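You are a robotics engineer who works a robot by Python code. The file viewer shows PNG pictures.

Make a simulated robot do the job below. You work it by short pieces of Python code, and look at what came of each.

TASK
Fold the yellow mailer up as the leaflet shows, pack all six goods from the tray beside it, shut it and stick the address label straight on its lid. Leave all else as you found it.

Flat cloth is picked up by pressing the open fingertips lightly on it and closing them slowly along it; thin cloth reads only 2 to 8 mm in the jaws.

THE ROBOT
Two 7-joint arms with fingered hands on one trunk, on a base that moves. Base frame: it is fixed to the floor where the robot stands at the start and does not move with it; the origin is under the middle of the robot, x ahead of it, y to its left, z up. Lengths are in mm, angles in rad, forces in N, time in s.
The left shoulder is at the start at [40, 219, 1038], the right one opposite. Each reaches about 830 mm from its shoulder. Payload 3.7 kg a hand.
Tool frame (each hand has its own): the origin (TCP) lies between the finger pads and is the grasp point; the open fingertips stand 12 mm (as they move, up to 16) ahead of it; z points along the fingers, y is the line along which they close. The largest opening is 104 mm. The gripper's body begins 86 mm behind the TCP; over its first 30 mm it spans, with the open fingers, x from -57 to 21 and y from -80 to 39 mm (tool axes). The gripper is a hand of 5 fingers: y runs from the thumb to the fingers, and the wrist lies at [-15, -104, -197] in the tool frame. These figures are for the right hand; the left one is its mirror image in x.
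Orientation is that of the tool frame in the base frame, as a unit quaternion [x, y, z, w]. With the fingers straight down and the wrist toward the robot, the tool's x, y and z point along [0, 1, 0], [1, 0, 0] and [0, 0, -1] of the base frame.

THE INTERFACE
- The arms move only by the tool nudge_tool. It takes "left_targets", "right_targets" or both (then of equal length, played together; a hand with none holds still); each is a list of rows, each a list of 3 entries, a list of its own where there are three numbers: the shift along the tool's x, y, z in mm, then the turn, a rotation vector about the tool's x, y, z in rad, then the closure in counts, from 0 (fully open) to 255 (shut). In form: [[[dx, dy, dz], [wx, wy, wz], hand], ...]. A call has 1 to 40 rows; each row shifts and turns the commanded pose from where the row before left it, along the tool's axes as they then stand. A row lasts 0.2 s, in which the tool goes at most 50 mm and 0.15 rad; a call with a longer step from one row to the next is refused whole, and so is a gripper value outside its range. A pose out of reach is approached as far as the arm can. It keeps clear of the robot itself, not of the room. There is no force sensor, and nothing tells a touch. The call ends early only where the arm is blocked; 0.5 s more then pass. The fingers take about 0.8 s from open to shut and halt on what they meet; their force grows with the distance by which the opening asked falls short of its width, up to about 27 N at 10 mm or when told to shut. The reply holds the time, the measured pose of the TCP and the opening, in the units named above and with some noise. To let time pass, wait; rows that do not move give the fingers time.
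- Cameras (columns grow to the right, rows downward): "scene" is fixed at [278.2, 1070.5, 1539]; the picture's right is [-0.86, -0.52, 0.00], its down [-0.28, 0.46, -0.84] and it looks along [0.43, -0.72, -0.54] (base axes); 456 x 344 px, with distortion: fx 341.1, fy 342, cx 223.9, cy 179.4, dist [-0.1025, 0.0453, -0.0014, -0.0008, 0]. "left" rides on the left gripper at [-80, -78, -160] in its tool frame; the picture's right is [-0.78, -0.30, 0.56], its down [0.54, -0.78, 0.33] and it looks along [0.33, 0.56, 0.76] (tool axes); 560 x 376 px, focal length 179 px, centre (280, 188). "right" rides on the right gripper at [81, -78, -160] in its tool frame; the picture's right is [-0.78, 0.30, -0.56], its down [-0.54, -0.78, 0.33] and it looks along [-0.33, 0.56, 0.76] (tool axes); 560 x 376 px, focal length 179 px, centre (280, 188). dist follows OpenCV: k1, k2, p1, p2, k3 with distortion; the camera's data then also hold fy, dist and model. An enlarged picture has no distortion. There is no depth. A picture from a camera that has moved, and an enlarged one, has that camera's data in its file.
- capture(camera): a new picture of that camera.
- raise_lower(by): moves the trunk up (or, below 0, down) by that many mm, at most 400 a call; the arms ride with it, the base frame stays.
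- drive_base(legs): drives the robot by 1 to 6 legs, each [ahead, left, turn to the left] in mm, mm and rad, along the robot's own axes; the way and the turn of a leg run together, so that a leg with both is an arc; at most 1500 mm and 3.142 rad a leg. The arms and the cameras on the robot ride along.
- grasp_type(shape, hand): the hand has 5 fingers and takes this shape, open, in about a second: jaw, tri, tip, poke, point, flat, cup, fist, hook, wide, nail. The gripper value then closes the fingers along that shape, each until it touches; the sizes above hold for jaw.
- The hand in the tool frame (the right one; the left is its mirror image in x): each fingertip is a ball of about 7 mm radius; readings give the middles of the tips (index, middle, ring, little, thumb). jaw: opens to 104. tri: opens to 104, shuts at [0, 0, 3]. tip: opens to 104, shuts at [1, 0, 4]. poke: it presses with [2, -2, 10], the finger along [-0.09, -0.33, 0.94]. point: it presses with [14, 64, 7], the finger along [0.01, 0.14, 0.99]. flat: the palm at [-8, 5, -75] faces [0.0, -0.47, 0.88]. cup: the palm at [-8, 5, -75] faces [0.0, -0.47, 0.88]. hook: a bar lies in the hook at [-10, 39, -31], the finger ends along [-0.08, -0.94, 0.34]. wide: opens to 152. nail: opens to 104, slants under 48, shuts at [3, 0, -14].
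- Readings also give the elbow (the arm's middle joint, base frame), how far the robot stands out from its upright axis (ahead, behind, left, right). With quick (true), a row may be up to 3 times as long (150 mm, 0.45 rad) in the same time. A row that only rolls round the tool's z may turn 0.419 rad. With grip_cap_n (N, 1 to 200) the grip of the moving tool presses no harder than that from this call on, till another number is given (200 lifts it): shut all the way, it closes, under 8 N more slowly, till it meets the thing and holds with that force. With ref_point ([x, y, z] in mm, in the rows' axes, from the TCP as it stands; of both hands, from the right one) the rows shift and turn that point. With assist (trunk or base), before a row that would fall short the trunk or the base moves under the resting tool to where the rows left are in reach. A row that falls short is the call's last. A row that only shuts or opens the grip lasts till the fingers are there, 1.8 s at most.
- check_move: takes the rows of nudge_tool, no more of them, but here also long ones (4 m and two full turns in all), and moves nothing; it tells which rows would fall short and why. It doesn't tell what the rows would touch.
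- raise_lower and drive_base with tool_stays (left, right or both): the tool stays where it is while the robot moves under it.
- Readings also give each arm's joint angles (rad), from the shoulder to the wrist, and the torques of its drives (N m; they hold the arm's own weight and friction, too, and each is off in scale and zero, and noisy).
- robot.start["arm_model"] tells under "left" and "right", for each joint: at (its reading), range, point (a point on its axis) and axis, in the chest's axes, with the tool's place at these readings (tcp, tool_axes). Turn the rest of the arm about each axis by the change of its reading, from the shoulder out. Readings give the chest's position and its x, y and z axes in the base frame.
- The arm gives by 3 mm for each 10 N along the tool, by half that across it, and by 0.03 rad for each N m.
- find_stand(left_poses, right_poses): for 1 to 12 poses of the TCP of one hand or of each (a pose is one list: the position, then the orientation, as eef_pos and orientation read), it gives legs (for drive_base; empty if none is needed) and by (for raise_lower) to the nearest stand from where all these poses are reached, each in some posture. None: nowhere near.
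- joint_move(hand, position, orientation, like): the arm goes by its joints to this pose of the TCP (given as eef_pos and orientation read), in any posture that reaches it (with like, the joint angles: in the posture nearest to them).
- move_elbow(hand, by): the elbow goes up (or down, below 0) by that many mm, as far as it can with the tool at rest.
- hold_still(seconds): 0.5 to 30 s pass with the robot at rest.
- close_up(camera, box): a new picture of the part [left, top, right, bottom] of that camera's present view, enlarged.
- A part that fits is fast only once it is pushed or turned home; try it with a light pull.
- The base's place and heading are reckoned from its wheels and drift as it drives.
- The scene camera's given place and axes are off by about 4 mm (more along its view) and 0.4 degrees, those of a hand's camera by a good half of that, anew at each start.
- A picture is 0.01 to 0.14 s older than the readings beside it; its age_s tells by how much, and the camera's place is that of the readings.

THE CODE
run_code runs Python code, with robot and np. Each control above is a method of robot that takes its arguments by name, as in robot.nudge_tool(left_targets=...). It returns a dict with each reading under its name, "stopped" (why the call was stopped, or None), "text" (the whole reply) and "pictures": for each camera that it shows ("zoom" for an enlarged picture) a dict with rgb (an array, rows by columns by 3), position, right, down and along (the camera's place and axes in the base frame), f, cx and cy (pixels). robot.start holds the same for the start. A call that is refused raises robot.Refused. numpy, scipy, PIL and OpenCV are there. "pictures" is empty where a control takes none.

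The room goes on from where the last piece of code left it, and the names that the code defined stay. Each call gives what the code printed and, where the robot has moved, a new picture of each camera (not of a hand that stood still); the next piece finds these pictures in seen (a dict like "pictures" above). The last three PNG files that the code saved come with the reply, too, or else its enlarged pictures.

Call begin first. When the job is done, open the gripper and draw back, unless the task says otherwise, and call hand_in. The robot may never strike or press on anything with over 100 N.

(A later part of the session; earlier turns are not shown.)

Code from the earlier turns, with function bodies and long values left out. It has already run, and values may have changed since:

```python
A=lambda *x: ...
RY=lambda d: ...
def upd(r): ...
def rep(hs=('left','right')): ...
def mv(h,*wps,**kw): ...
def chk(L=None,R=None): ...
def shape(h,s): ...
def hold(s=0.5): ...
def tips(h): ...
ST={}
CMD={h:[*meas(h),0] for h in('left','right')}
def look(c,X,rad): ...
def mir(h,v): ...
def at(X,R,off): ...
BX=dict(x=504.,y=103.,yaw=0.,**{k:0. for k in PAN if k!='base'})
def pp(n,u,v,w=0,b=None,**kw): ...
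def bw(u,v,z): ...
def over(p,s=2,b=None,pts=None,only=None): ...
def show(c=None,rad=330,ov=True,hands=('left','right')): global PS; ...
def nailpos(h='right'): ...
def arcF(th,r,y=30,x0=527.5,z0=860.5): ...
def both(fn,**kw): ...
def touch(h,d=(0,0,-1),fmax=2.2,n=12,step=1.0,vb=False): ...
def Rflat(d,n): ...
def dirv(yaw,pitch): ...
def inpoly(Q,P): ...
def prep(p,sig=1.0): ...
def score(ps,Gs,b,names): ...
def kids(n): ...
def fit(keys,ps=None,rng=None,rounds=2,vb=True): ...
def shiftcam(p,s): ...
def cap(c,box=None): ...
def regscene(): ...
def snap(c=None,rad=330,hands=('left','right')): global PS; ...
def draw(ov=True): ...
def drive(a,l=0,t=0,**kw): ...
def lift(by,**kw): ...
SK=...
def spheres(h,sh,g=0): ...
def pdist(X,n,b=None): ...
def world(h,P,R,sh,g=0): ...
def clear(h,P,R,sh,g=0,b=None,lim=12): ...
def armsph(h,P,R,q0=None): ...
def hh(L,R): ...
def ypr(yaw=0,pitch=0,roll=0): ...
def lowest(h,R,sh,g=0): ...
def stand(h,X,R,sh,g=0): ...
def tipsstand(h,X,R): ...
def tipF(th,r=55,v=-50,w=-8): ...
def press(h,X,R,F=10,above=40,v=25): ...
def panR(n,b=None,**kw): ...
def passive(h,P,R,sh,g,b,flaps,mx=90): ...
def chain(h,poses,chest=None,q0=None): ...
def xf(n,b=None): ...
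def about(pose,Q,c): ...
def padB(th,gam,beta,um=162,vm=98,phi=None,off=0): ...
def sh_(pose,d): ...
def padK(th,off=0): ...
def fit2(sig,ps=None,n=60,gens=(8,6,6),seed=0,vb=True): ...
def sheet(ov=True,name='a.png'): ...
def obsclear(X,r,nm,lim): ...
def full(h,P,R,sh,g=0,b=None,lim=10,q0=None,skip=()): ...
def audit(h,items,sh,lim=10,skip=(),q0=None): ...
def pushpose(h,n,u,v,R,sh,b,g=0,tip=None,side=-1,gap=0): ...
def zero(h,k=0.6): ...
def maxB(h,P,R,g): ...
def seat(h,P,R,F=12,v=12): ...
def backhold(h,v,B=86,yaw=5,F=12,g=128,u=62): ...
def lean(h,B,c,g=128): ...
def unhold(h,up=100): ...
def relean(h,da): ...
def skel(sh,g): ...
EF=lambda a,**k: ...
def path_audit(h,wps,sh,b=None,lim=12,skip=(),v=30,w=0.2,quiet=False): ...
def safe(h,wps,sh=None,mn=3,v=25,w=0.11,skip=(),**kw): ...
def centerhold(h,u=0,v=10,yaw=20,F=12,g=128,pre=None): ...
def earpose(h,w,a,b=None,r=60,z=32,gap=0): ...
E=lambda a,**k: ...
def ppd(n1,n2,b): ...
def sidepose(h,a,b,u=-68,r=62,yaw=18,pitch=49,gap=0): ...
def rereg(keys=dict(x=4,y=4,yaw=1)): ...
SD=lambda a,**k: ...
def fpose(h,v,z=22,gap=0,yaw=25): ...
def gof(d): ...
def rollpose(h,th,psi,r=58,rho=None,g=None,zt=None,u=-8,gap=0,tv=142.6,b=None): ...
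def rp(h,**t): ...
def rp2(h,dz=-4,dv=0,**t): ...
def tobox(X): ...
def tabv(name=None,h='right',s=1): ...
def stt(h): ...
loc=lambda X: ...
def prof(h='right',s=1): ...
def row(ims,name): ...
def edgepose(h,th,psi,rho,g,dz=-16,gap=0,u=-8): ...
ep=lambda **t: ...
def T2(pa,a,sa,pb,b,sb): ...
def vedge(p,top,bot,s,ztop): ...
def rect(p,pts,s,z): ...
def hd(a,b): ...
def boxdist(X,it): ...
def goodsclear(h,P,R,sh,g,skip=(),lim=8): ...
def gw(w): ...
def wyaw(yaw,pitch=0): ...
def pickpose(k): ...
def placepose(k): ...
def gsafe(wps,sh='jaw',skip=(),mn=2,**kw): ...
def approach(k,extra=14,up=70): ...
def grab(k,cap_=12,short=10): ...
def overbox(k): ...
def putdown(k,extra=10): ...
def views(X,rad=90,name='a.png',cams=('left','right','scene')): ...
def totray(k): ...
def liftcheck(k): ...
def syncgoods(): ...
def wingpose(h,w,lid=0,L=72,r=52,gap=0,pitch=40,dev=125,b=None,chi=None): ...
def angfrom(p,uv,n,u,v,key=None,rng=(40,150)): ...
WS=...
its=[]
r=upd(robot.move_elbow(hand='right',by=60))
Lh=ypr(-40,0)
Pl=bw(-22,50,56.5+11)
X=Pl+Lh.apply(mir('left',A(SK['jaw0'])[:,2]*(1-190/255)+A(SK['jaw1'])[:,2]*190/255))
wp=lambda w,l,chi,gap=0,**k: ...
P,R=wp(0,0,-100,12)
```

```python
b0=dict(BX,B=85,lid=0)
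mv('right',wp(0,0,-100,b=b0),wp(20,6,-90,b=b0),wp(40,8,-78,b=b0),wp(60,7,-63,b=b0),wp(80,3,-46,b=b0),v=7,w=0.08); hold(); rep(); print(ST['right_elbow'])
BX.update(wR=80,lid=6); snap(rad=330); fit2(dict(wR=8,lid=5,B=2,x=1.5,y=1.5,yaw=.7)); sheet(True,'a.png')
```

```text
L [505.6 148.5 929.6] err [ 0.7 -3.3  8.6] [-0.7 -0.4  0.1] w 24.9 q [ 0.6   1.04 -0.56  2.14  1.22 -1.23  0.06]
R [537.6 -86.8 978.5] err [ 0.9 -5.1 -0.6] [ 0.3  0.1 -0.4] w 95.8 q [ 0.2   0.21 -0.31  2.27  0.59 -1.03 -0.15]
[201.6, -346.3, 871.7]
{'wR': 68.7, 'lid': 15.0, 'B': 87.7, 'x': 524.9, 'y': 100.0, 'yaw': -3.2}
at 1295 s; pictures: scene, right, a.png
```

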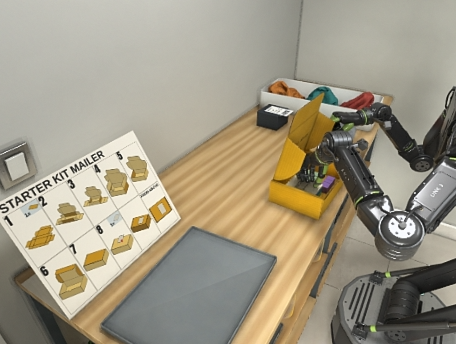

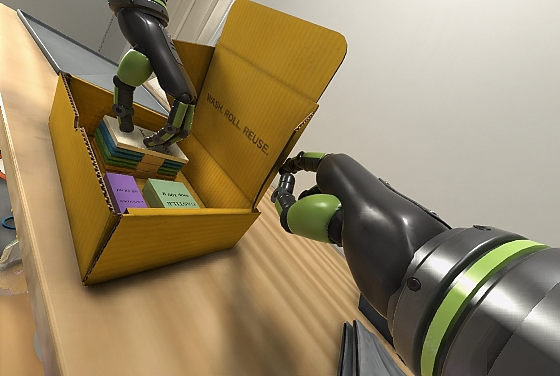

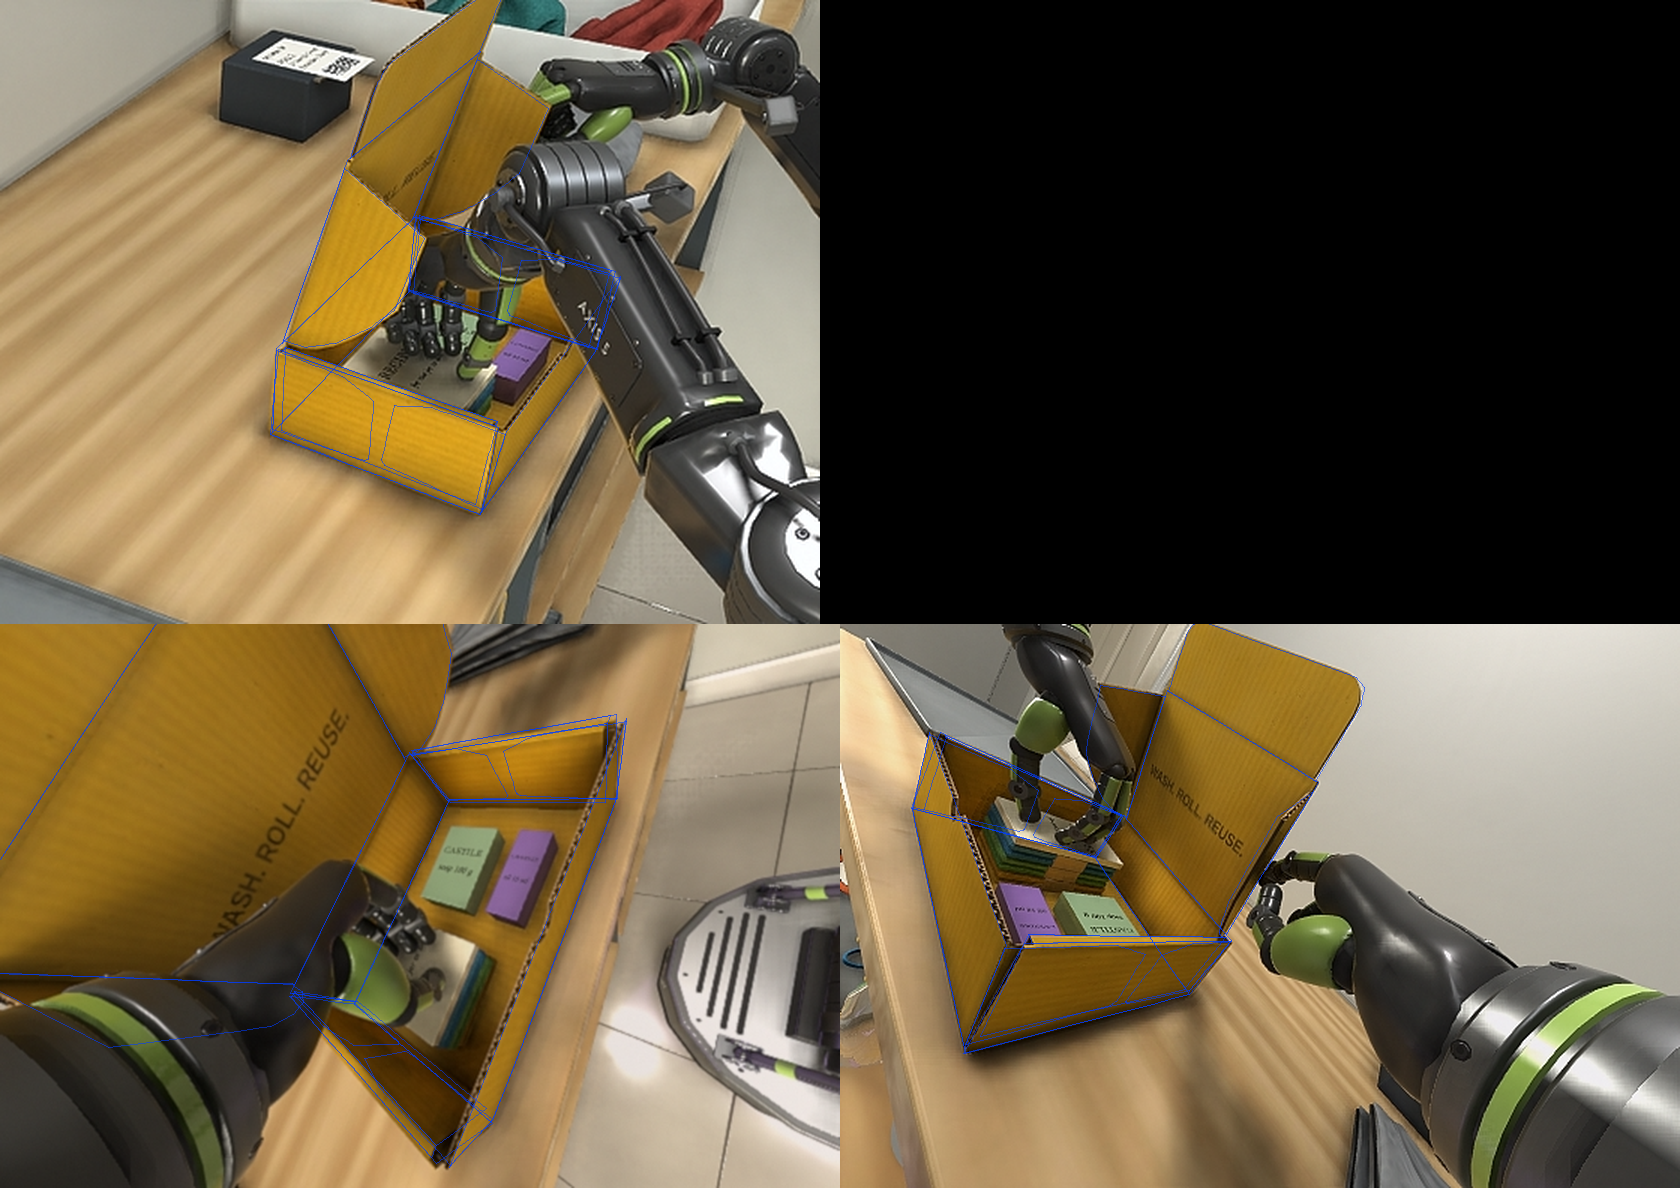

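```python
mv('right',wp(60,5,-60,b=b0),wp(40,3,-68,b=b0,gap=4),wp(30,2,-70,b=b0,gap=10),v=7,w=0.08); zero('right')
BX.update(wR=38,lid=3,B=85.5); snap(rad=330); fit2(dict(wR=8,lid=4,B=2)); sheet(True,'a.png')
```

```text
{'wR': 32.5, 'lid': 4.8, 'B': 88.6}
at 1299 s; pictures: scene, right, a.png
```

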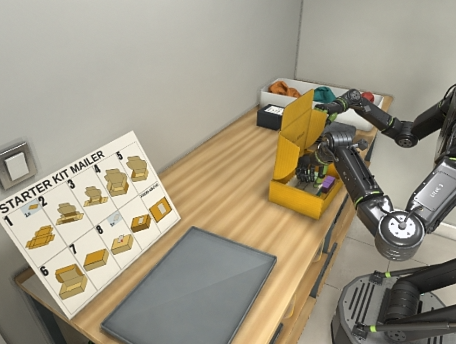

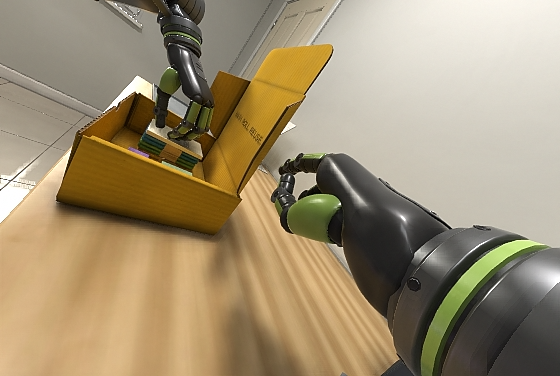

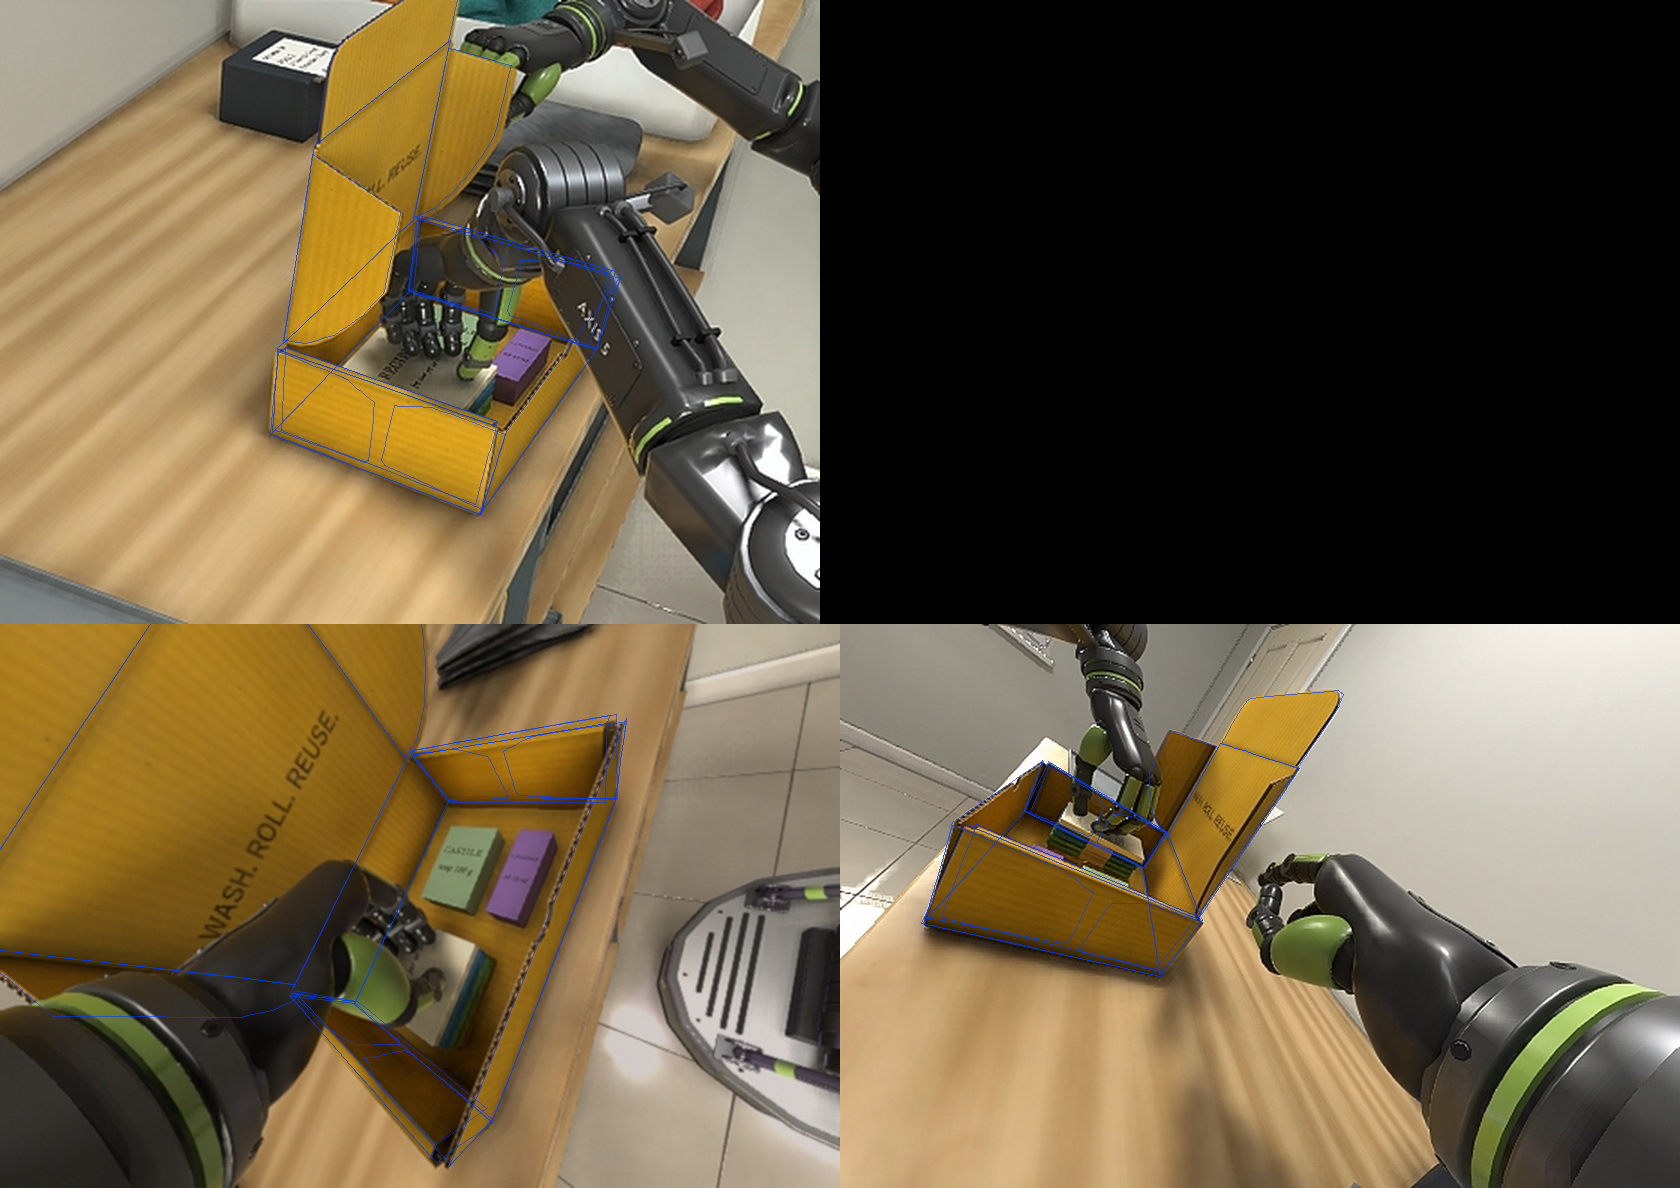

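```python
b0=dict(BX)
mv('right',wp(32.5,4.8,-80,b=b0,gap=8,r=55),wp(32.5,4.8,-80,b=b0,r=55),wp(45,10,-73,b=b0,r=55),wp(62,11,-61,b=b0,r=55),wp(80,8,-46,b=b0,r=54),wp(100,4,-28,b=b0,r=53),v=7,w=0.08); hold(); rep(); print(ST['right_elbow'],ST['right_fingertips'][0])
BX.update(wR=98,lid=7); snap(rad=330); fit2(dict(wR=8,lid=4,B=1.5,x=1.5,y=1.5,yaw=.7)); sheet(True,'a.png')
def contact(h,n):
    Rm,t=xf(n); q=(tips(h)[0]-t)@Rm; return A(q[0]-165,abs(q[1])-121.5,q[2]).round(1)
print(contact('right','wR'))
```

```text
L [504.9 149.  927.7] err [-0.  -2.8  6.7] [-0.8 -0.6  0.1] w 25.4 q [ 0.59  1.04 -0.56  2.14  1.22 -1.22  0.06]
R [510.  -55.2 973.9] err [-2.6 -1.8 -1.3] [ 0.4 -0.1  0.2] w 95.9 q [ 0.06  0.04 -0.58  2.37 -0.14 -1.07  0.18]
[165.4, -285.7, 857.3] [13.2, 62.5, 0.0]
{'wR': 102.6, 'lid': 2.5, 'B': 87.9, 'x': 524.5, 'y': 100.7, 'yaw': -3.1}
[ 74.3  57.2 -13.8]
at 1304 s; pictures: scene, right, a.png
```

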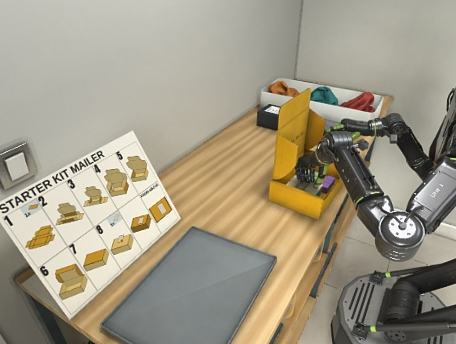

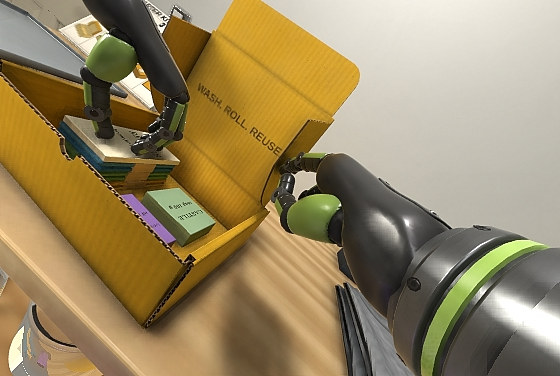

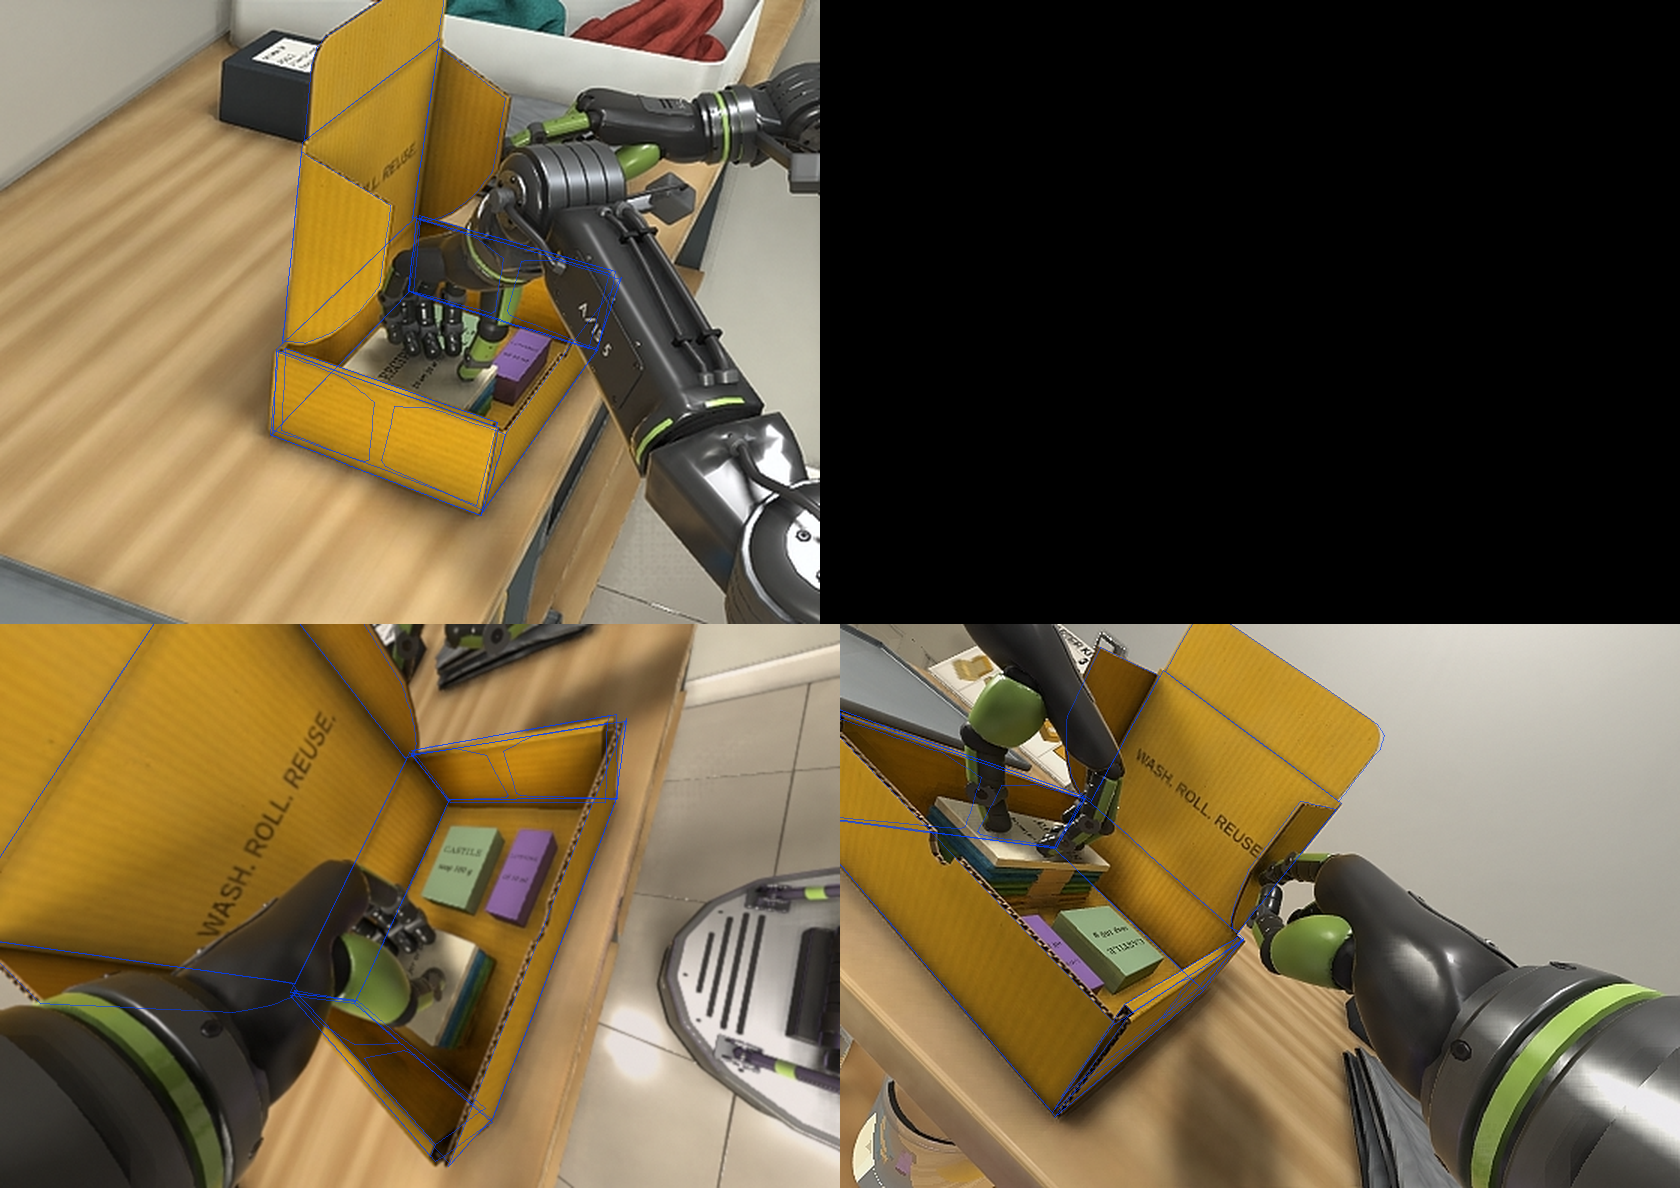

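```python
mv('right',wp(111,2,-18,b=b0,r=51),wp(121,0,-9,b=b0,r=50),v=6,w=0.07); hold(); rep(['right'])
BX.update(wR=124,lid=0); snap(rad=330); fit2(dict(wR=5,lid=4,B=1.5)); sheet(True,'a.png'); print(contact('right','wR'))
```

```text
R [515.9 -23.6 979.6] err [-1.  -0.9  0.8] [ 0.4 -0.2  0.5] w 95.9 q [ 0.6   0.16 -1.21  2.21 -0.59 -1.64  1.  ]
{'wR': 120.2, 'lid': -2.0, 'B': 87.6}
[ 75.7  54.6 -10.8]
at 1307 s; pictures: scene, right, a.png
```

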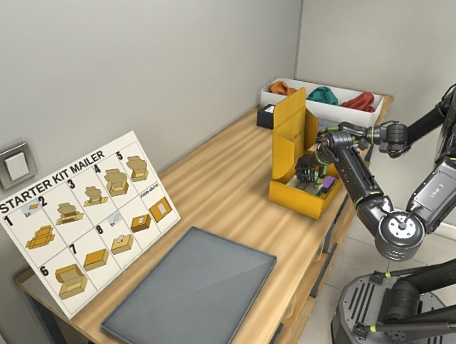

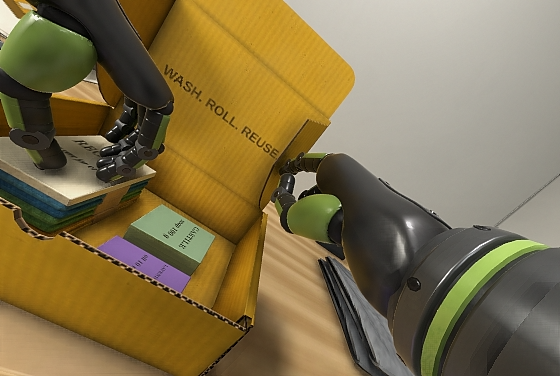

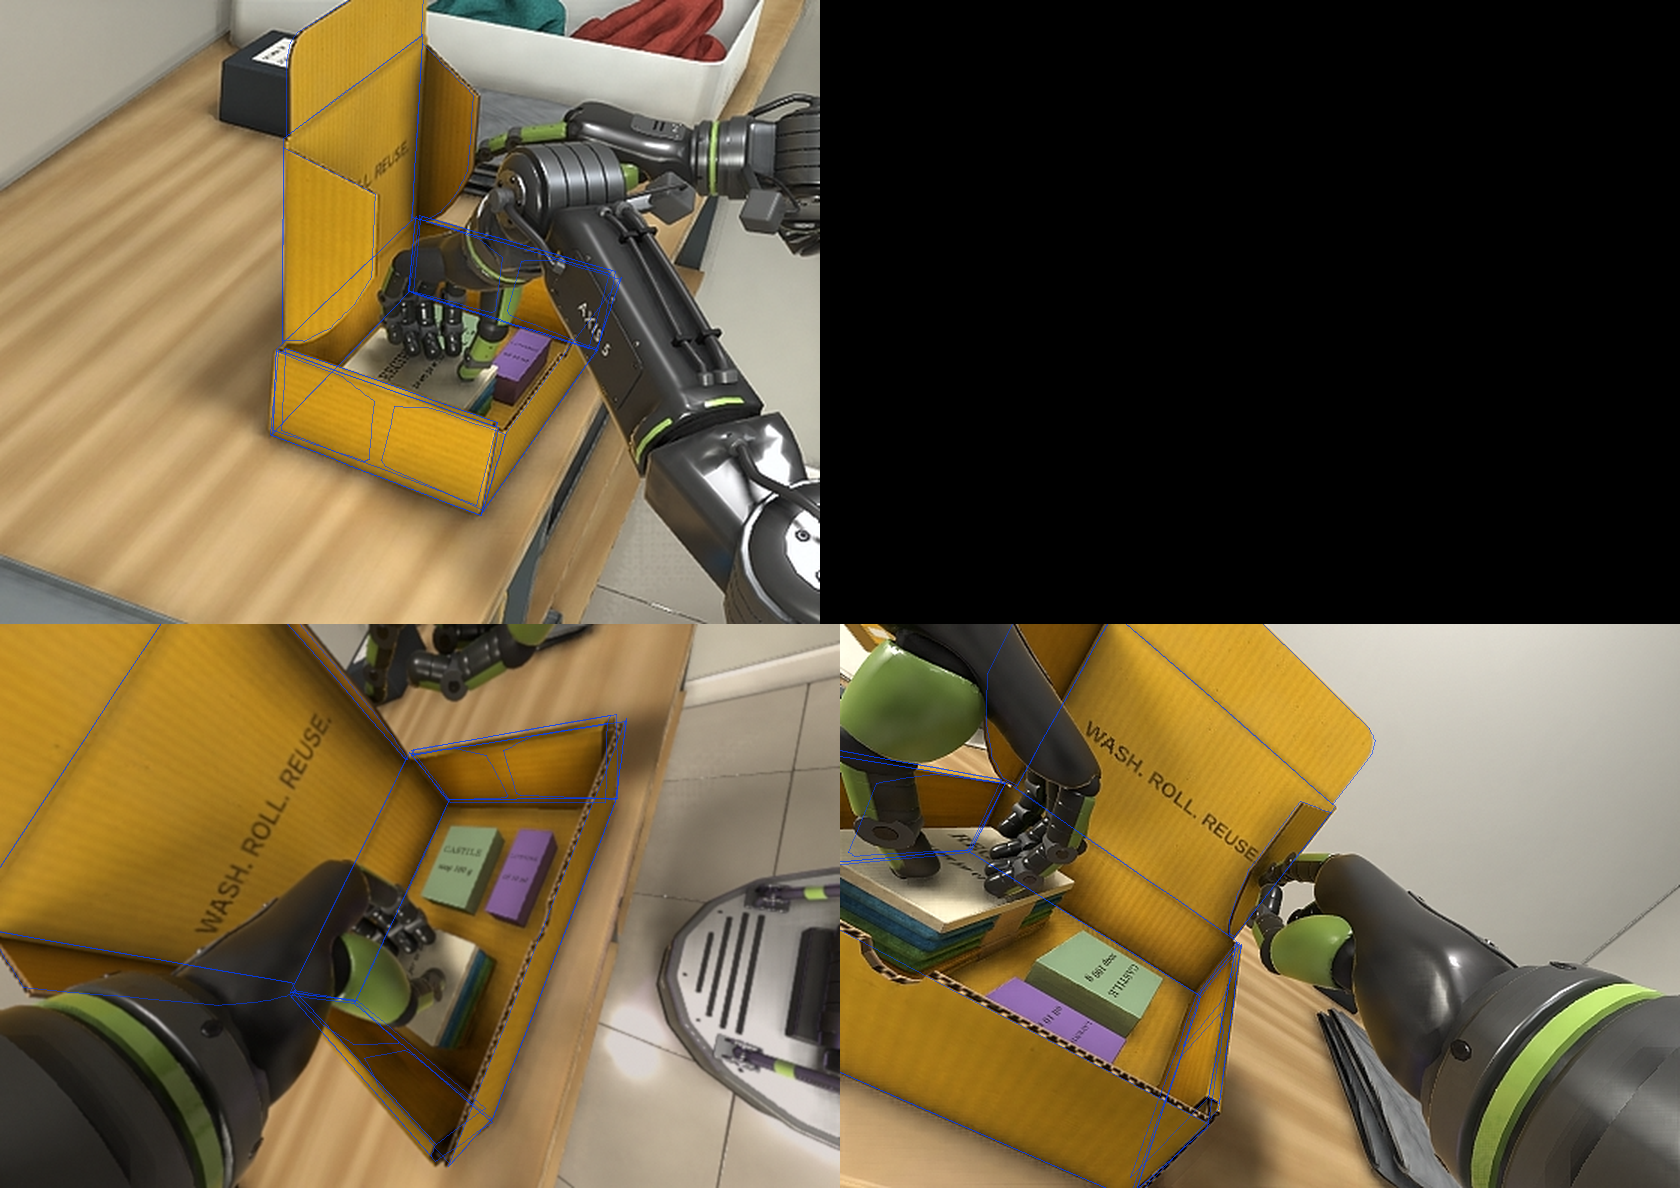

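```python
mv('right',wp(128,-1,-5,b=b0,r=50),v=5,w=0.07); hold()
BX.update(wR=127,lid=-3); snap(rad=330); fit2(dict(wR=4,lid=3,B=1))
mv('right',wp(113,1,-12,b=b0,r=51),wp(100,3,-17,b=b0),wp(84,3,-19,b=b0,gap=10),v=7,w=0.08); hold(); rep(['right'])
BX.update(wR=89,lid=3); snap(rad=330); fit2(dict(wR=2,lid=2,B=1))
p=look('right',pp('wR',250,-170),100); over(p,2,only=['wR','sR']).save('a.png')
```

```text
{'wR': 125.5, 'lid': -0.3, 'B': 86.2}
R [512.4 -73.  975.6] err [ 0.6 -0.9 -0.7] [-0.1 -0.4  0.1] w 0.2 q [ 0.58  0.46 -1.13  2.39 -0.38 -1.4   1.  ]
{'wR': 90.2, 'lid': 2.7, 'B': 87.3}
at 1312 s; pictures: scene, right, a.png
```

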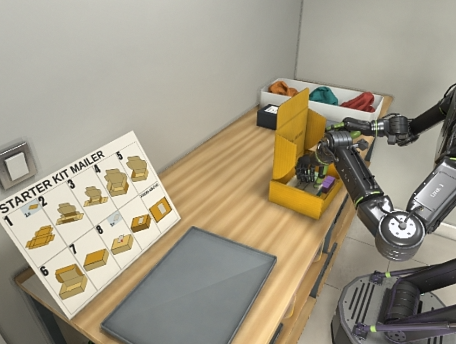

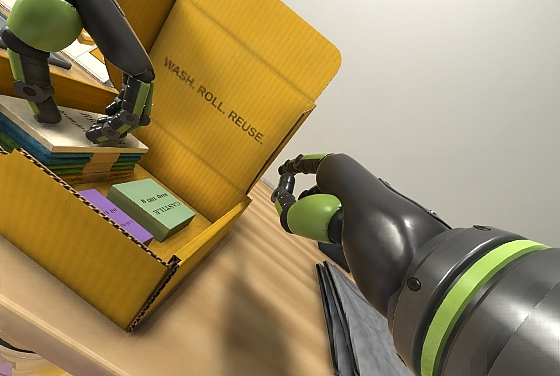

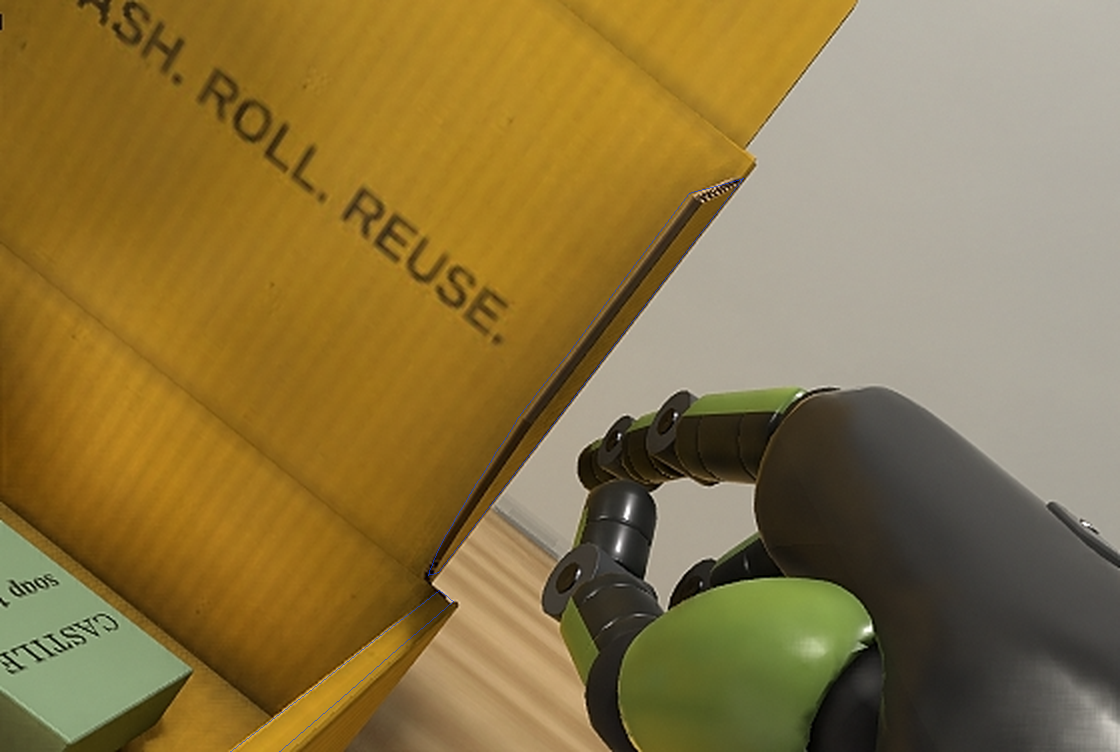

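```python
mv('right',wp(88,3,-19,b=b0),wp(100,3,-17,b=b0),wp(113,1,-12,b=b0,r=51),wp(130.5,-1,-4,b=b0,r=50),v=7,w=0.08); hold()
BX.update(wR=128,lid=-1); snap(rad=330); fit2(dict(wR=3,lid=3,B=1))
mv('right',wp(113,1,-12,b=b0,r=51),wp(100,3,-17,b=b0),wp(84,3,-19,b=b0,gap=10),v=7,w=0.08); hold()
BX.update(wR=91,lid=2.7,B=87.3)
p=look('right',pp('wR',250,-170),100); over(p,2,only=['wR','sR']).save('a.png')
safe('right',[(CMD['right'][0]+A(15,-50,15),ypr(40,28)),(A(510,-150,1060),ypr(45,5))],v=18); zero('right')
unhold('left',up=130)
snap(rad=400); fit2(dict(wR=2,wL=2,lid=2,B=1,x=1.5,y=1.5,yaw=.6)); sheet(True,'b.png')
```

```text
{'wR': 128.2, 'lid': 1.3, 'B': 85.7}
right path: ikerr 0.000 margin 0.10 {}
{'wR': 91.6, 'wL': 95.0, 'lid': 3.0, 'B': 86.3, 'x': 523.8, 'y': 100.8, 'yaw': -3.4}
at 1325 s; pictures: scene, right, left, a.png, b.png
```

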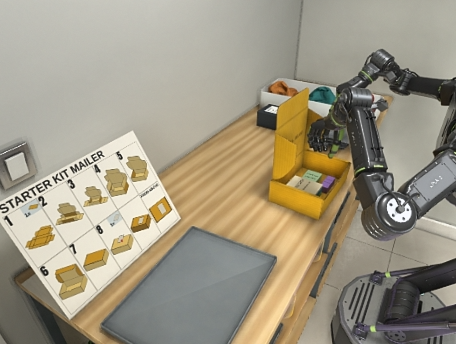

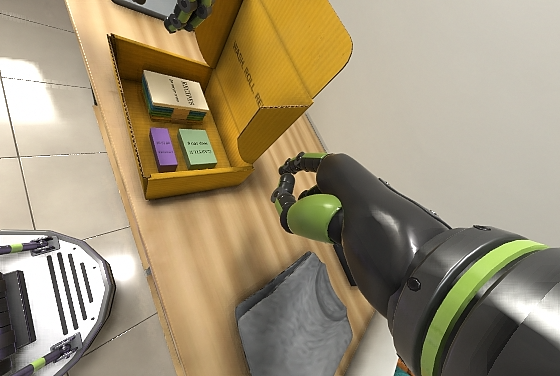

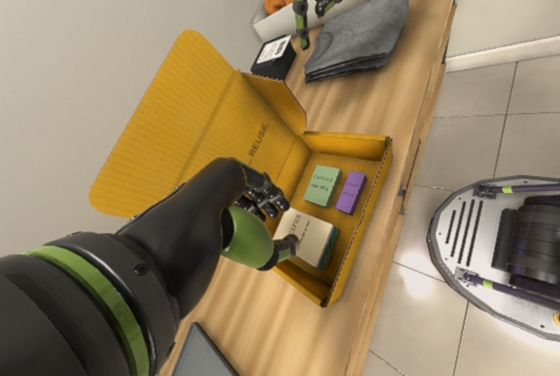

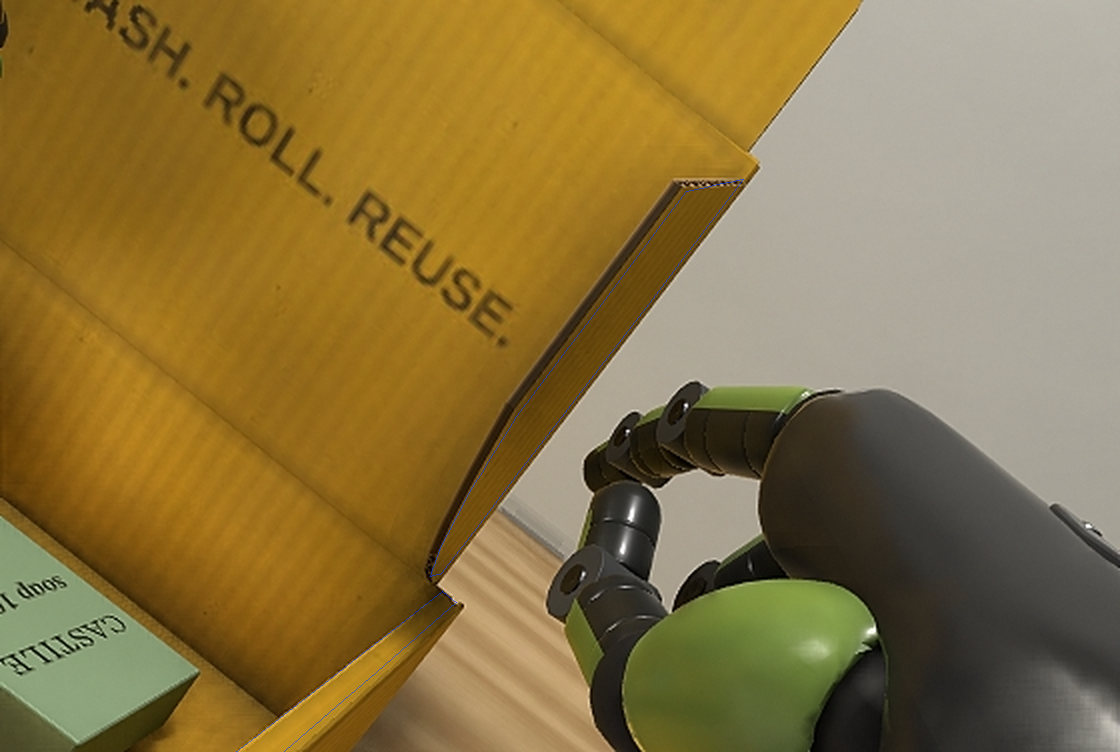

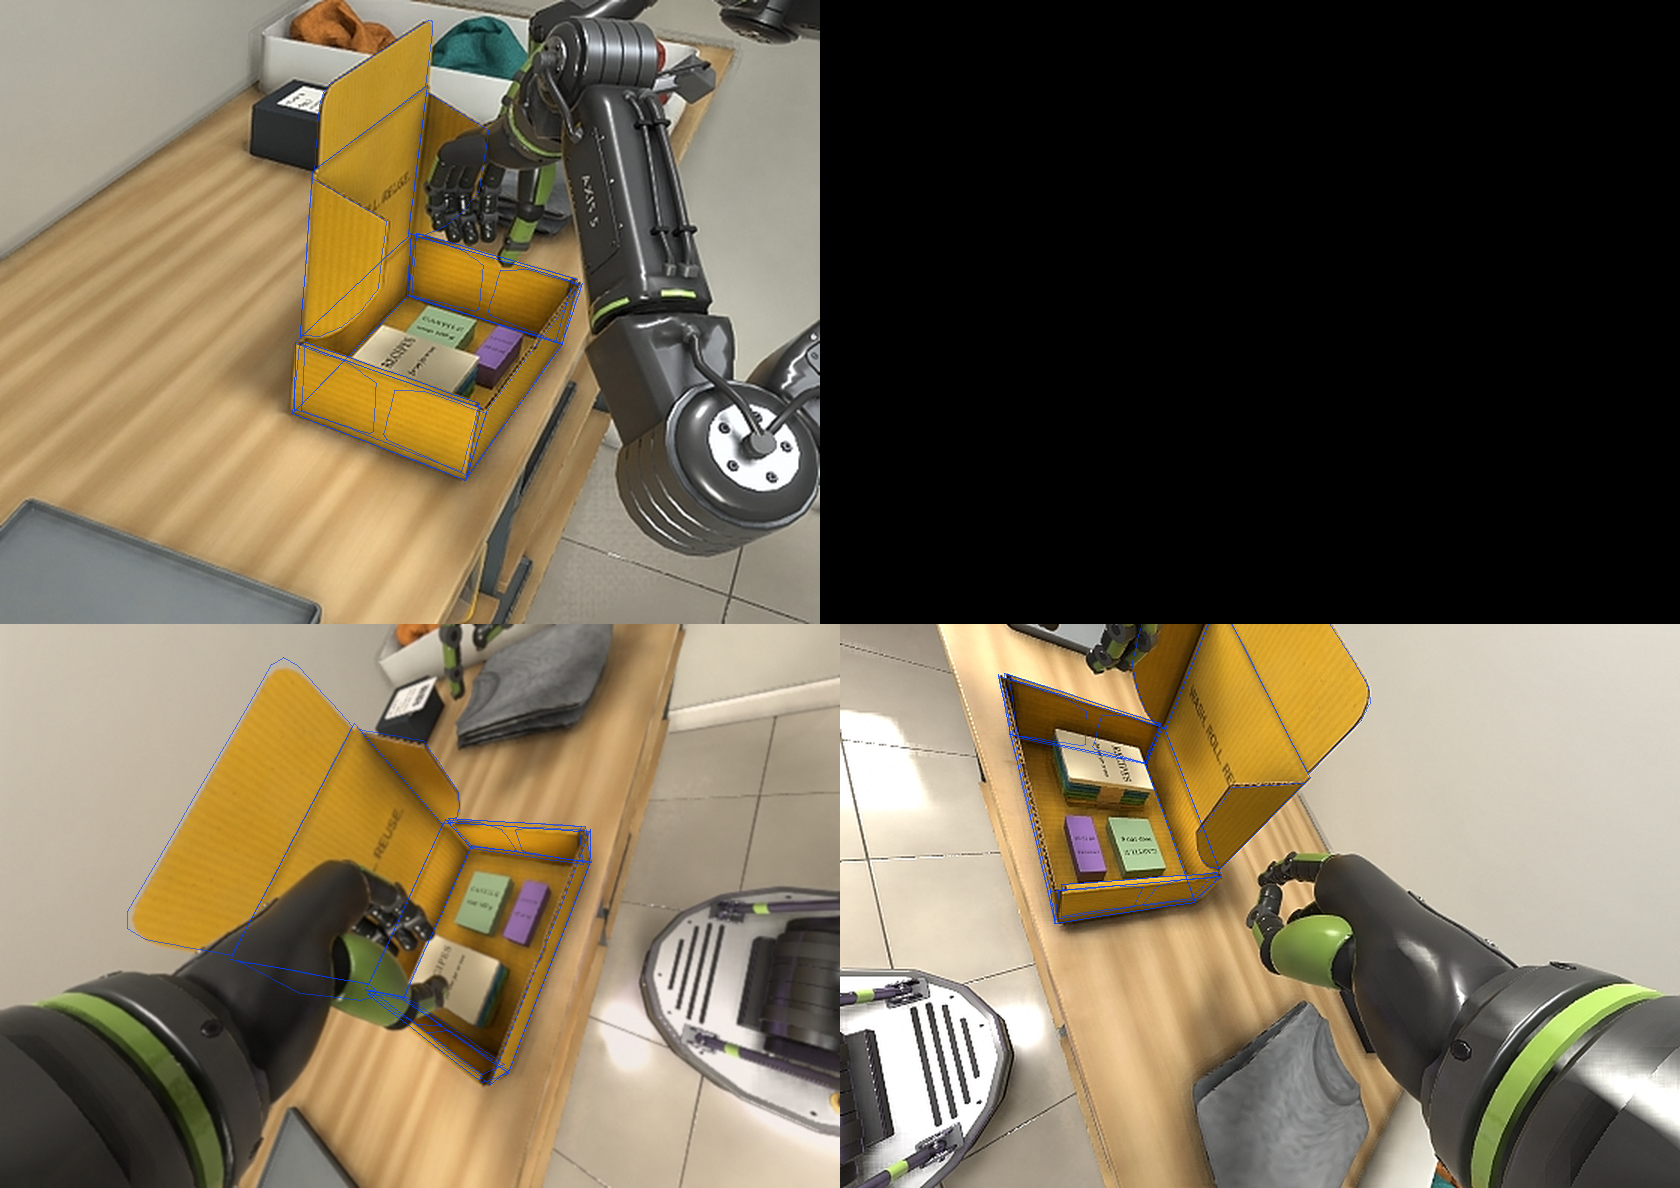

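```python
safe('left',[(A(440,200,1090),ypr(-35,0),0)],v=22); safe('right',[(A(450,-290,1100),ypr(30,0),0)],v=22); shape('right','tri')
drive(8,160,0); rereg(); syncgoods(); rep(); print(ST['chest position'],ST['right_elbow'],ST['left_elbow'],ST['right_fingertips'])
src='''
def tuckpinch(t,lag=0,v=-10,r=52,roll=0,b=None,out=0,**kw):
    b=dict(BX if b is None else b,tuck=t,**kw); ang=b['B']+b['lid']+t-90
    R=ypr(0,ang-lag)*RY(roll); X=pp('tuck',334+r+out,v,0,b); return at(X,R,A(0,0,3.5)),R,b
'''
exec(src); open('lib16.py','w').write(src)
for roll in(0,15,30,-15):
    print('roll',roll,'z',(ypr(0,0)*RY(roll)).apply([0,0,1]).round(2))
    its=[]
    for t,lag in((0,-15),(20,-8),(45,0),(70,0),(90,5),(103,10)):
        P,R,b=tuckpinch(t,lag,roll=roll); its.append((f"{t} {P.round(0)}",P,R,250,b))
    audit('right',its,'jaw',lim=10,skip=('tuck',))
```

```text
left path: ikerr 0.000 margin 0.25 {}
right path: ikerr 0.000 margin 0.19 {}
drive None [90.3, 95.3, 0.006]
{'x': 525.1, 'y': 102.6, 'yaw': -3.2}
scene off [1.5 1.  0.2]
L [ 447.1  359.2 1088.8] err [0. 0. 0.] [0. 0. 0.] w 102.9 q [ 0.86  1.29 -0.28  2.27  1.67 -1.52  0.22]
R [ 459.  -129.3 1099.8] err [0. 0. 0.] [0. 0. 0.] w 97.4 q [ 1.3   1.22 -0.72  2.33  1.54 -1.54  0.6 ]
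[91.9, 94.3, 1170.4] [255.1, -418.7, 1154.1] [212.5, 617.3, 1121.5] [[8.7, 58.6, 2.9], [-9.6, 59.0, 4.0], [-25.1, -7.3, -55.8], [-36.3, -8.6, -62.4], [0.0, -59.2, 0.8]]
roll 0 z [ 0.  0. -1.]
0 [ 618.   87. 1165.] OK m0.16 el1.74 
20 [ 599.   89. 1162.] OK m0.13 el1.97 
45 [ 579.   90. 1149.] OK m0.05 el2.18 
70 [ 566.   90. 1129.] OK m0.05 el2.22 
90 [ 563.   91. 1110.] OK m0.05 el2.09 
103 [ 564.   90. 1098.] OK m0.03 el1.98 
roll 15 z [ 0.01  0.26 -0.97]
0 [ 618.   87. 1165.] OK m0.33 el1.85 
20 [ 599.   88. 1162.] OK m0.33 el2.08 
45 [ 579.   89. 1149.] OK m0.23 el2.29 
70 [ 566.   89. 1129.] OK m0.20 el2.32 
90 [ 563.   90. 1110.] OK m0.31 el2.18 
103 [ 564.   90. 1098.] OK m0.29 el2.07 
roll 30 z [ 0.03  0.5  -0.87]
0 [ 618.   86. 1164.] OK m0.55 el1.94 
20 [ 599.   87. 1161.] OK m0.36 el2.15 
45 [ 580.   88. 1149.] OK m0.18 el2.33 
70 [ 567.   89. 1129.] OK m0.18 el2.34 
90 [ 563.   89. 1110.] OK m0.32 el2.20 
103 [ 564.   89. 1098.] OK m0.43 el2.08 F:-1(fore) eFR:1(fore) oR:0(fore) sR:1(fore) iR:1(fore)
roll -15 z [-0.01 -0.26 -0.97]
0 [ 618.   88. 1165.] OK m0.07 el1.60 
20 [ 599.   89. 1162.] OK m0.03 el1.82 
45 [ 580.   91. 1149.] OK m0.03 el2.02 
70 [ 566.   91. 1129.] UNREACH 0.013 m0.03 el2.06 
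90 [ 563.   91. 1110.] UNREACH 0.229 m0.03 el2.04 
103 [ 564.   91. 1098.] UNREACH 0.344 m0.03 el1.98
at 1333 s; pictures: scene, right, left, 1939_zoom.png
```

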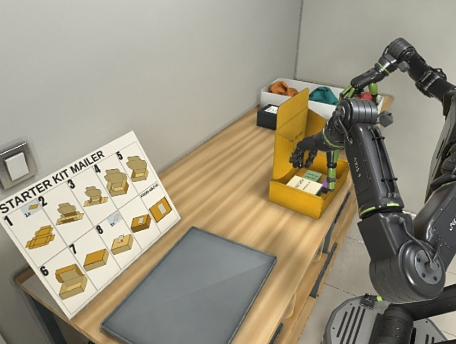

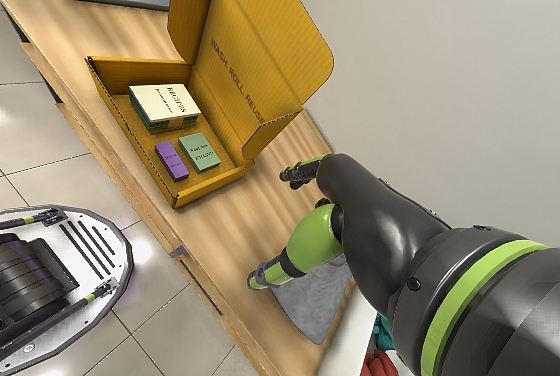

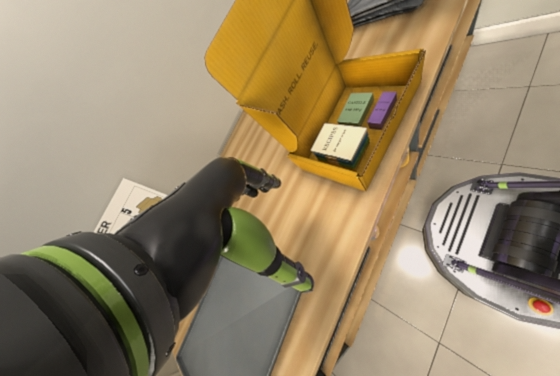

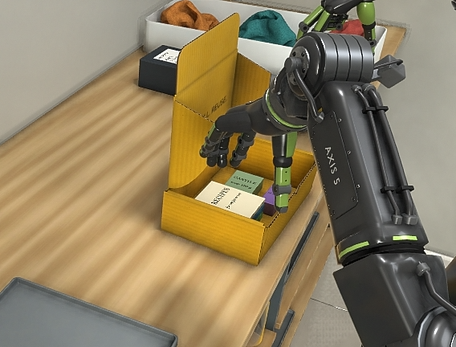

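```python
import glob
sheet(True,'a.png')
```

```text
at 1333 s; pictures: a.png
```

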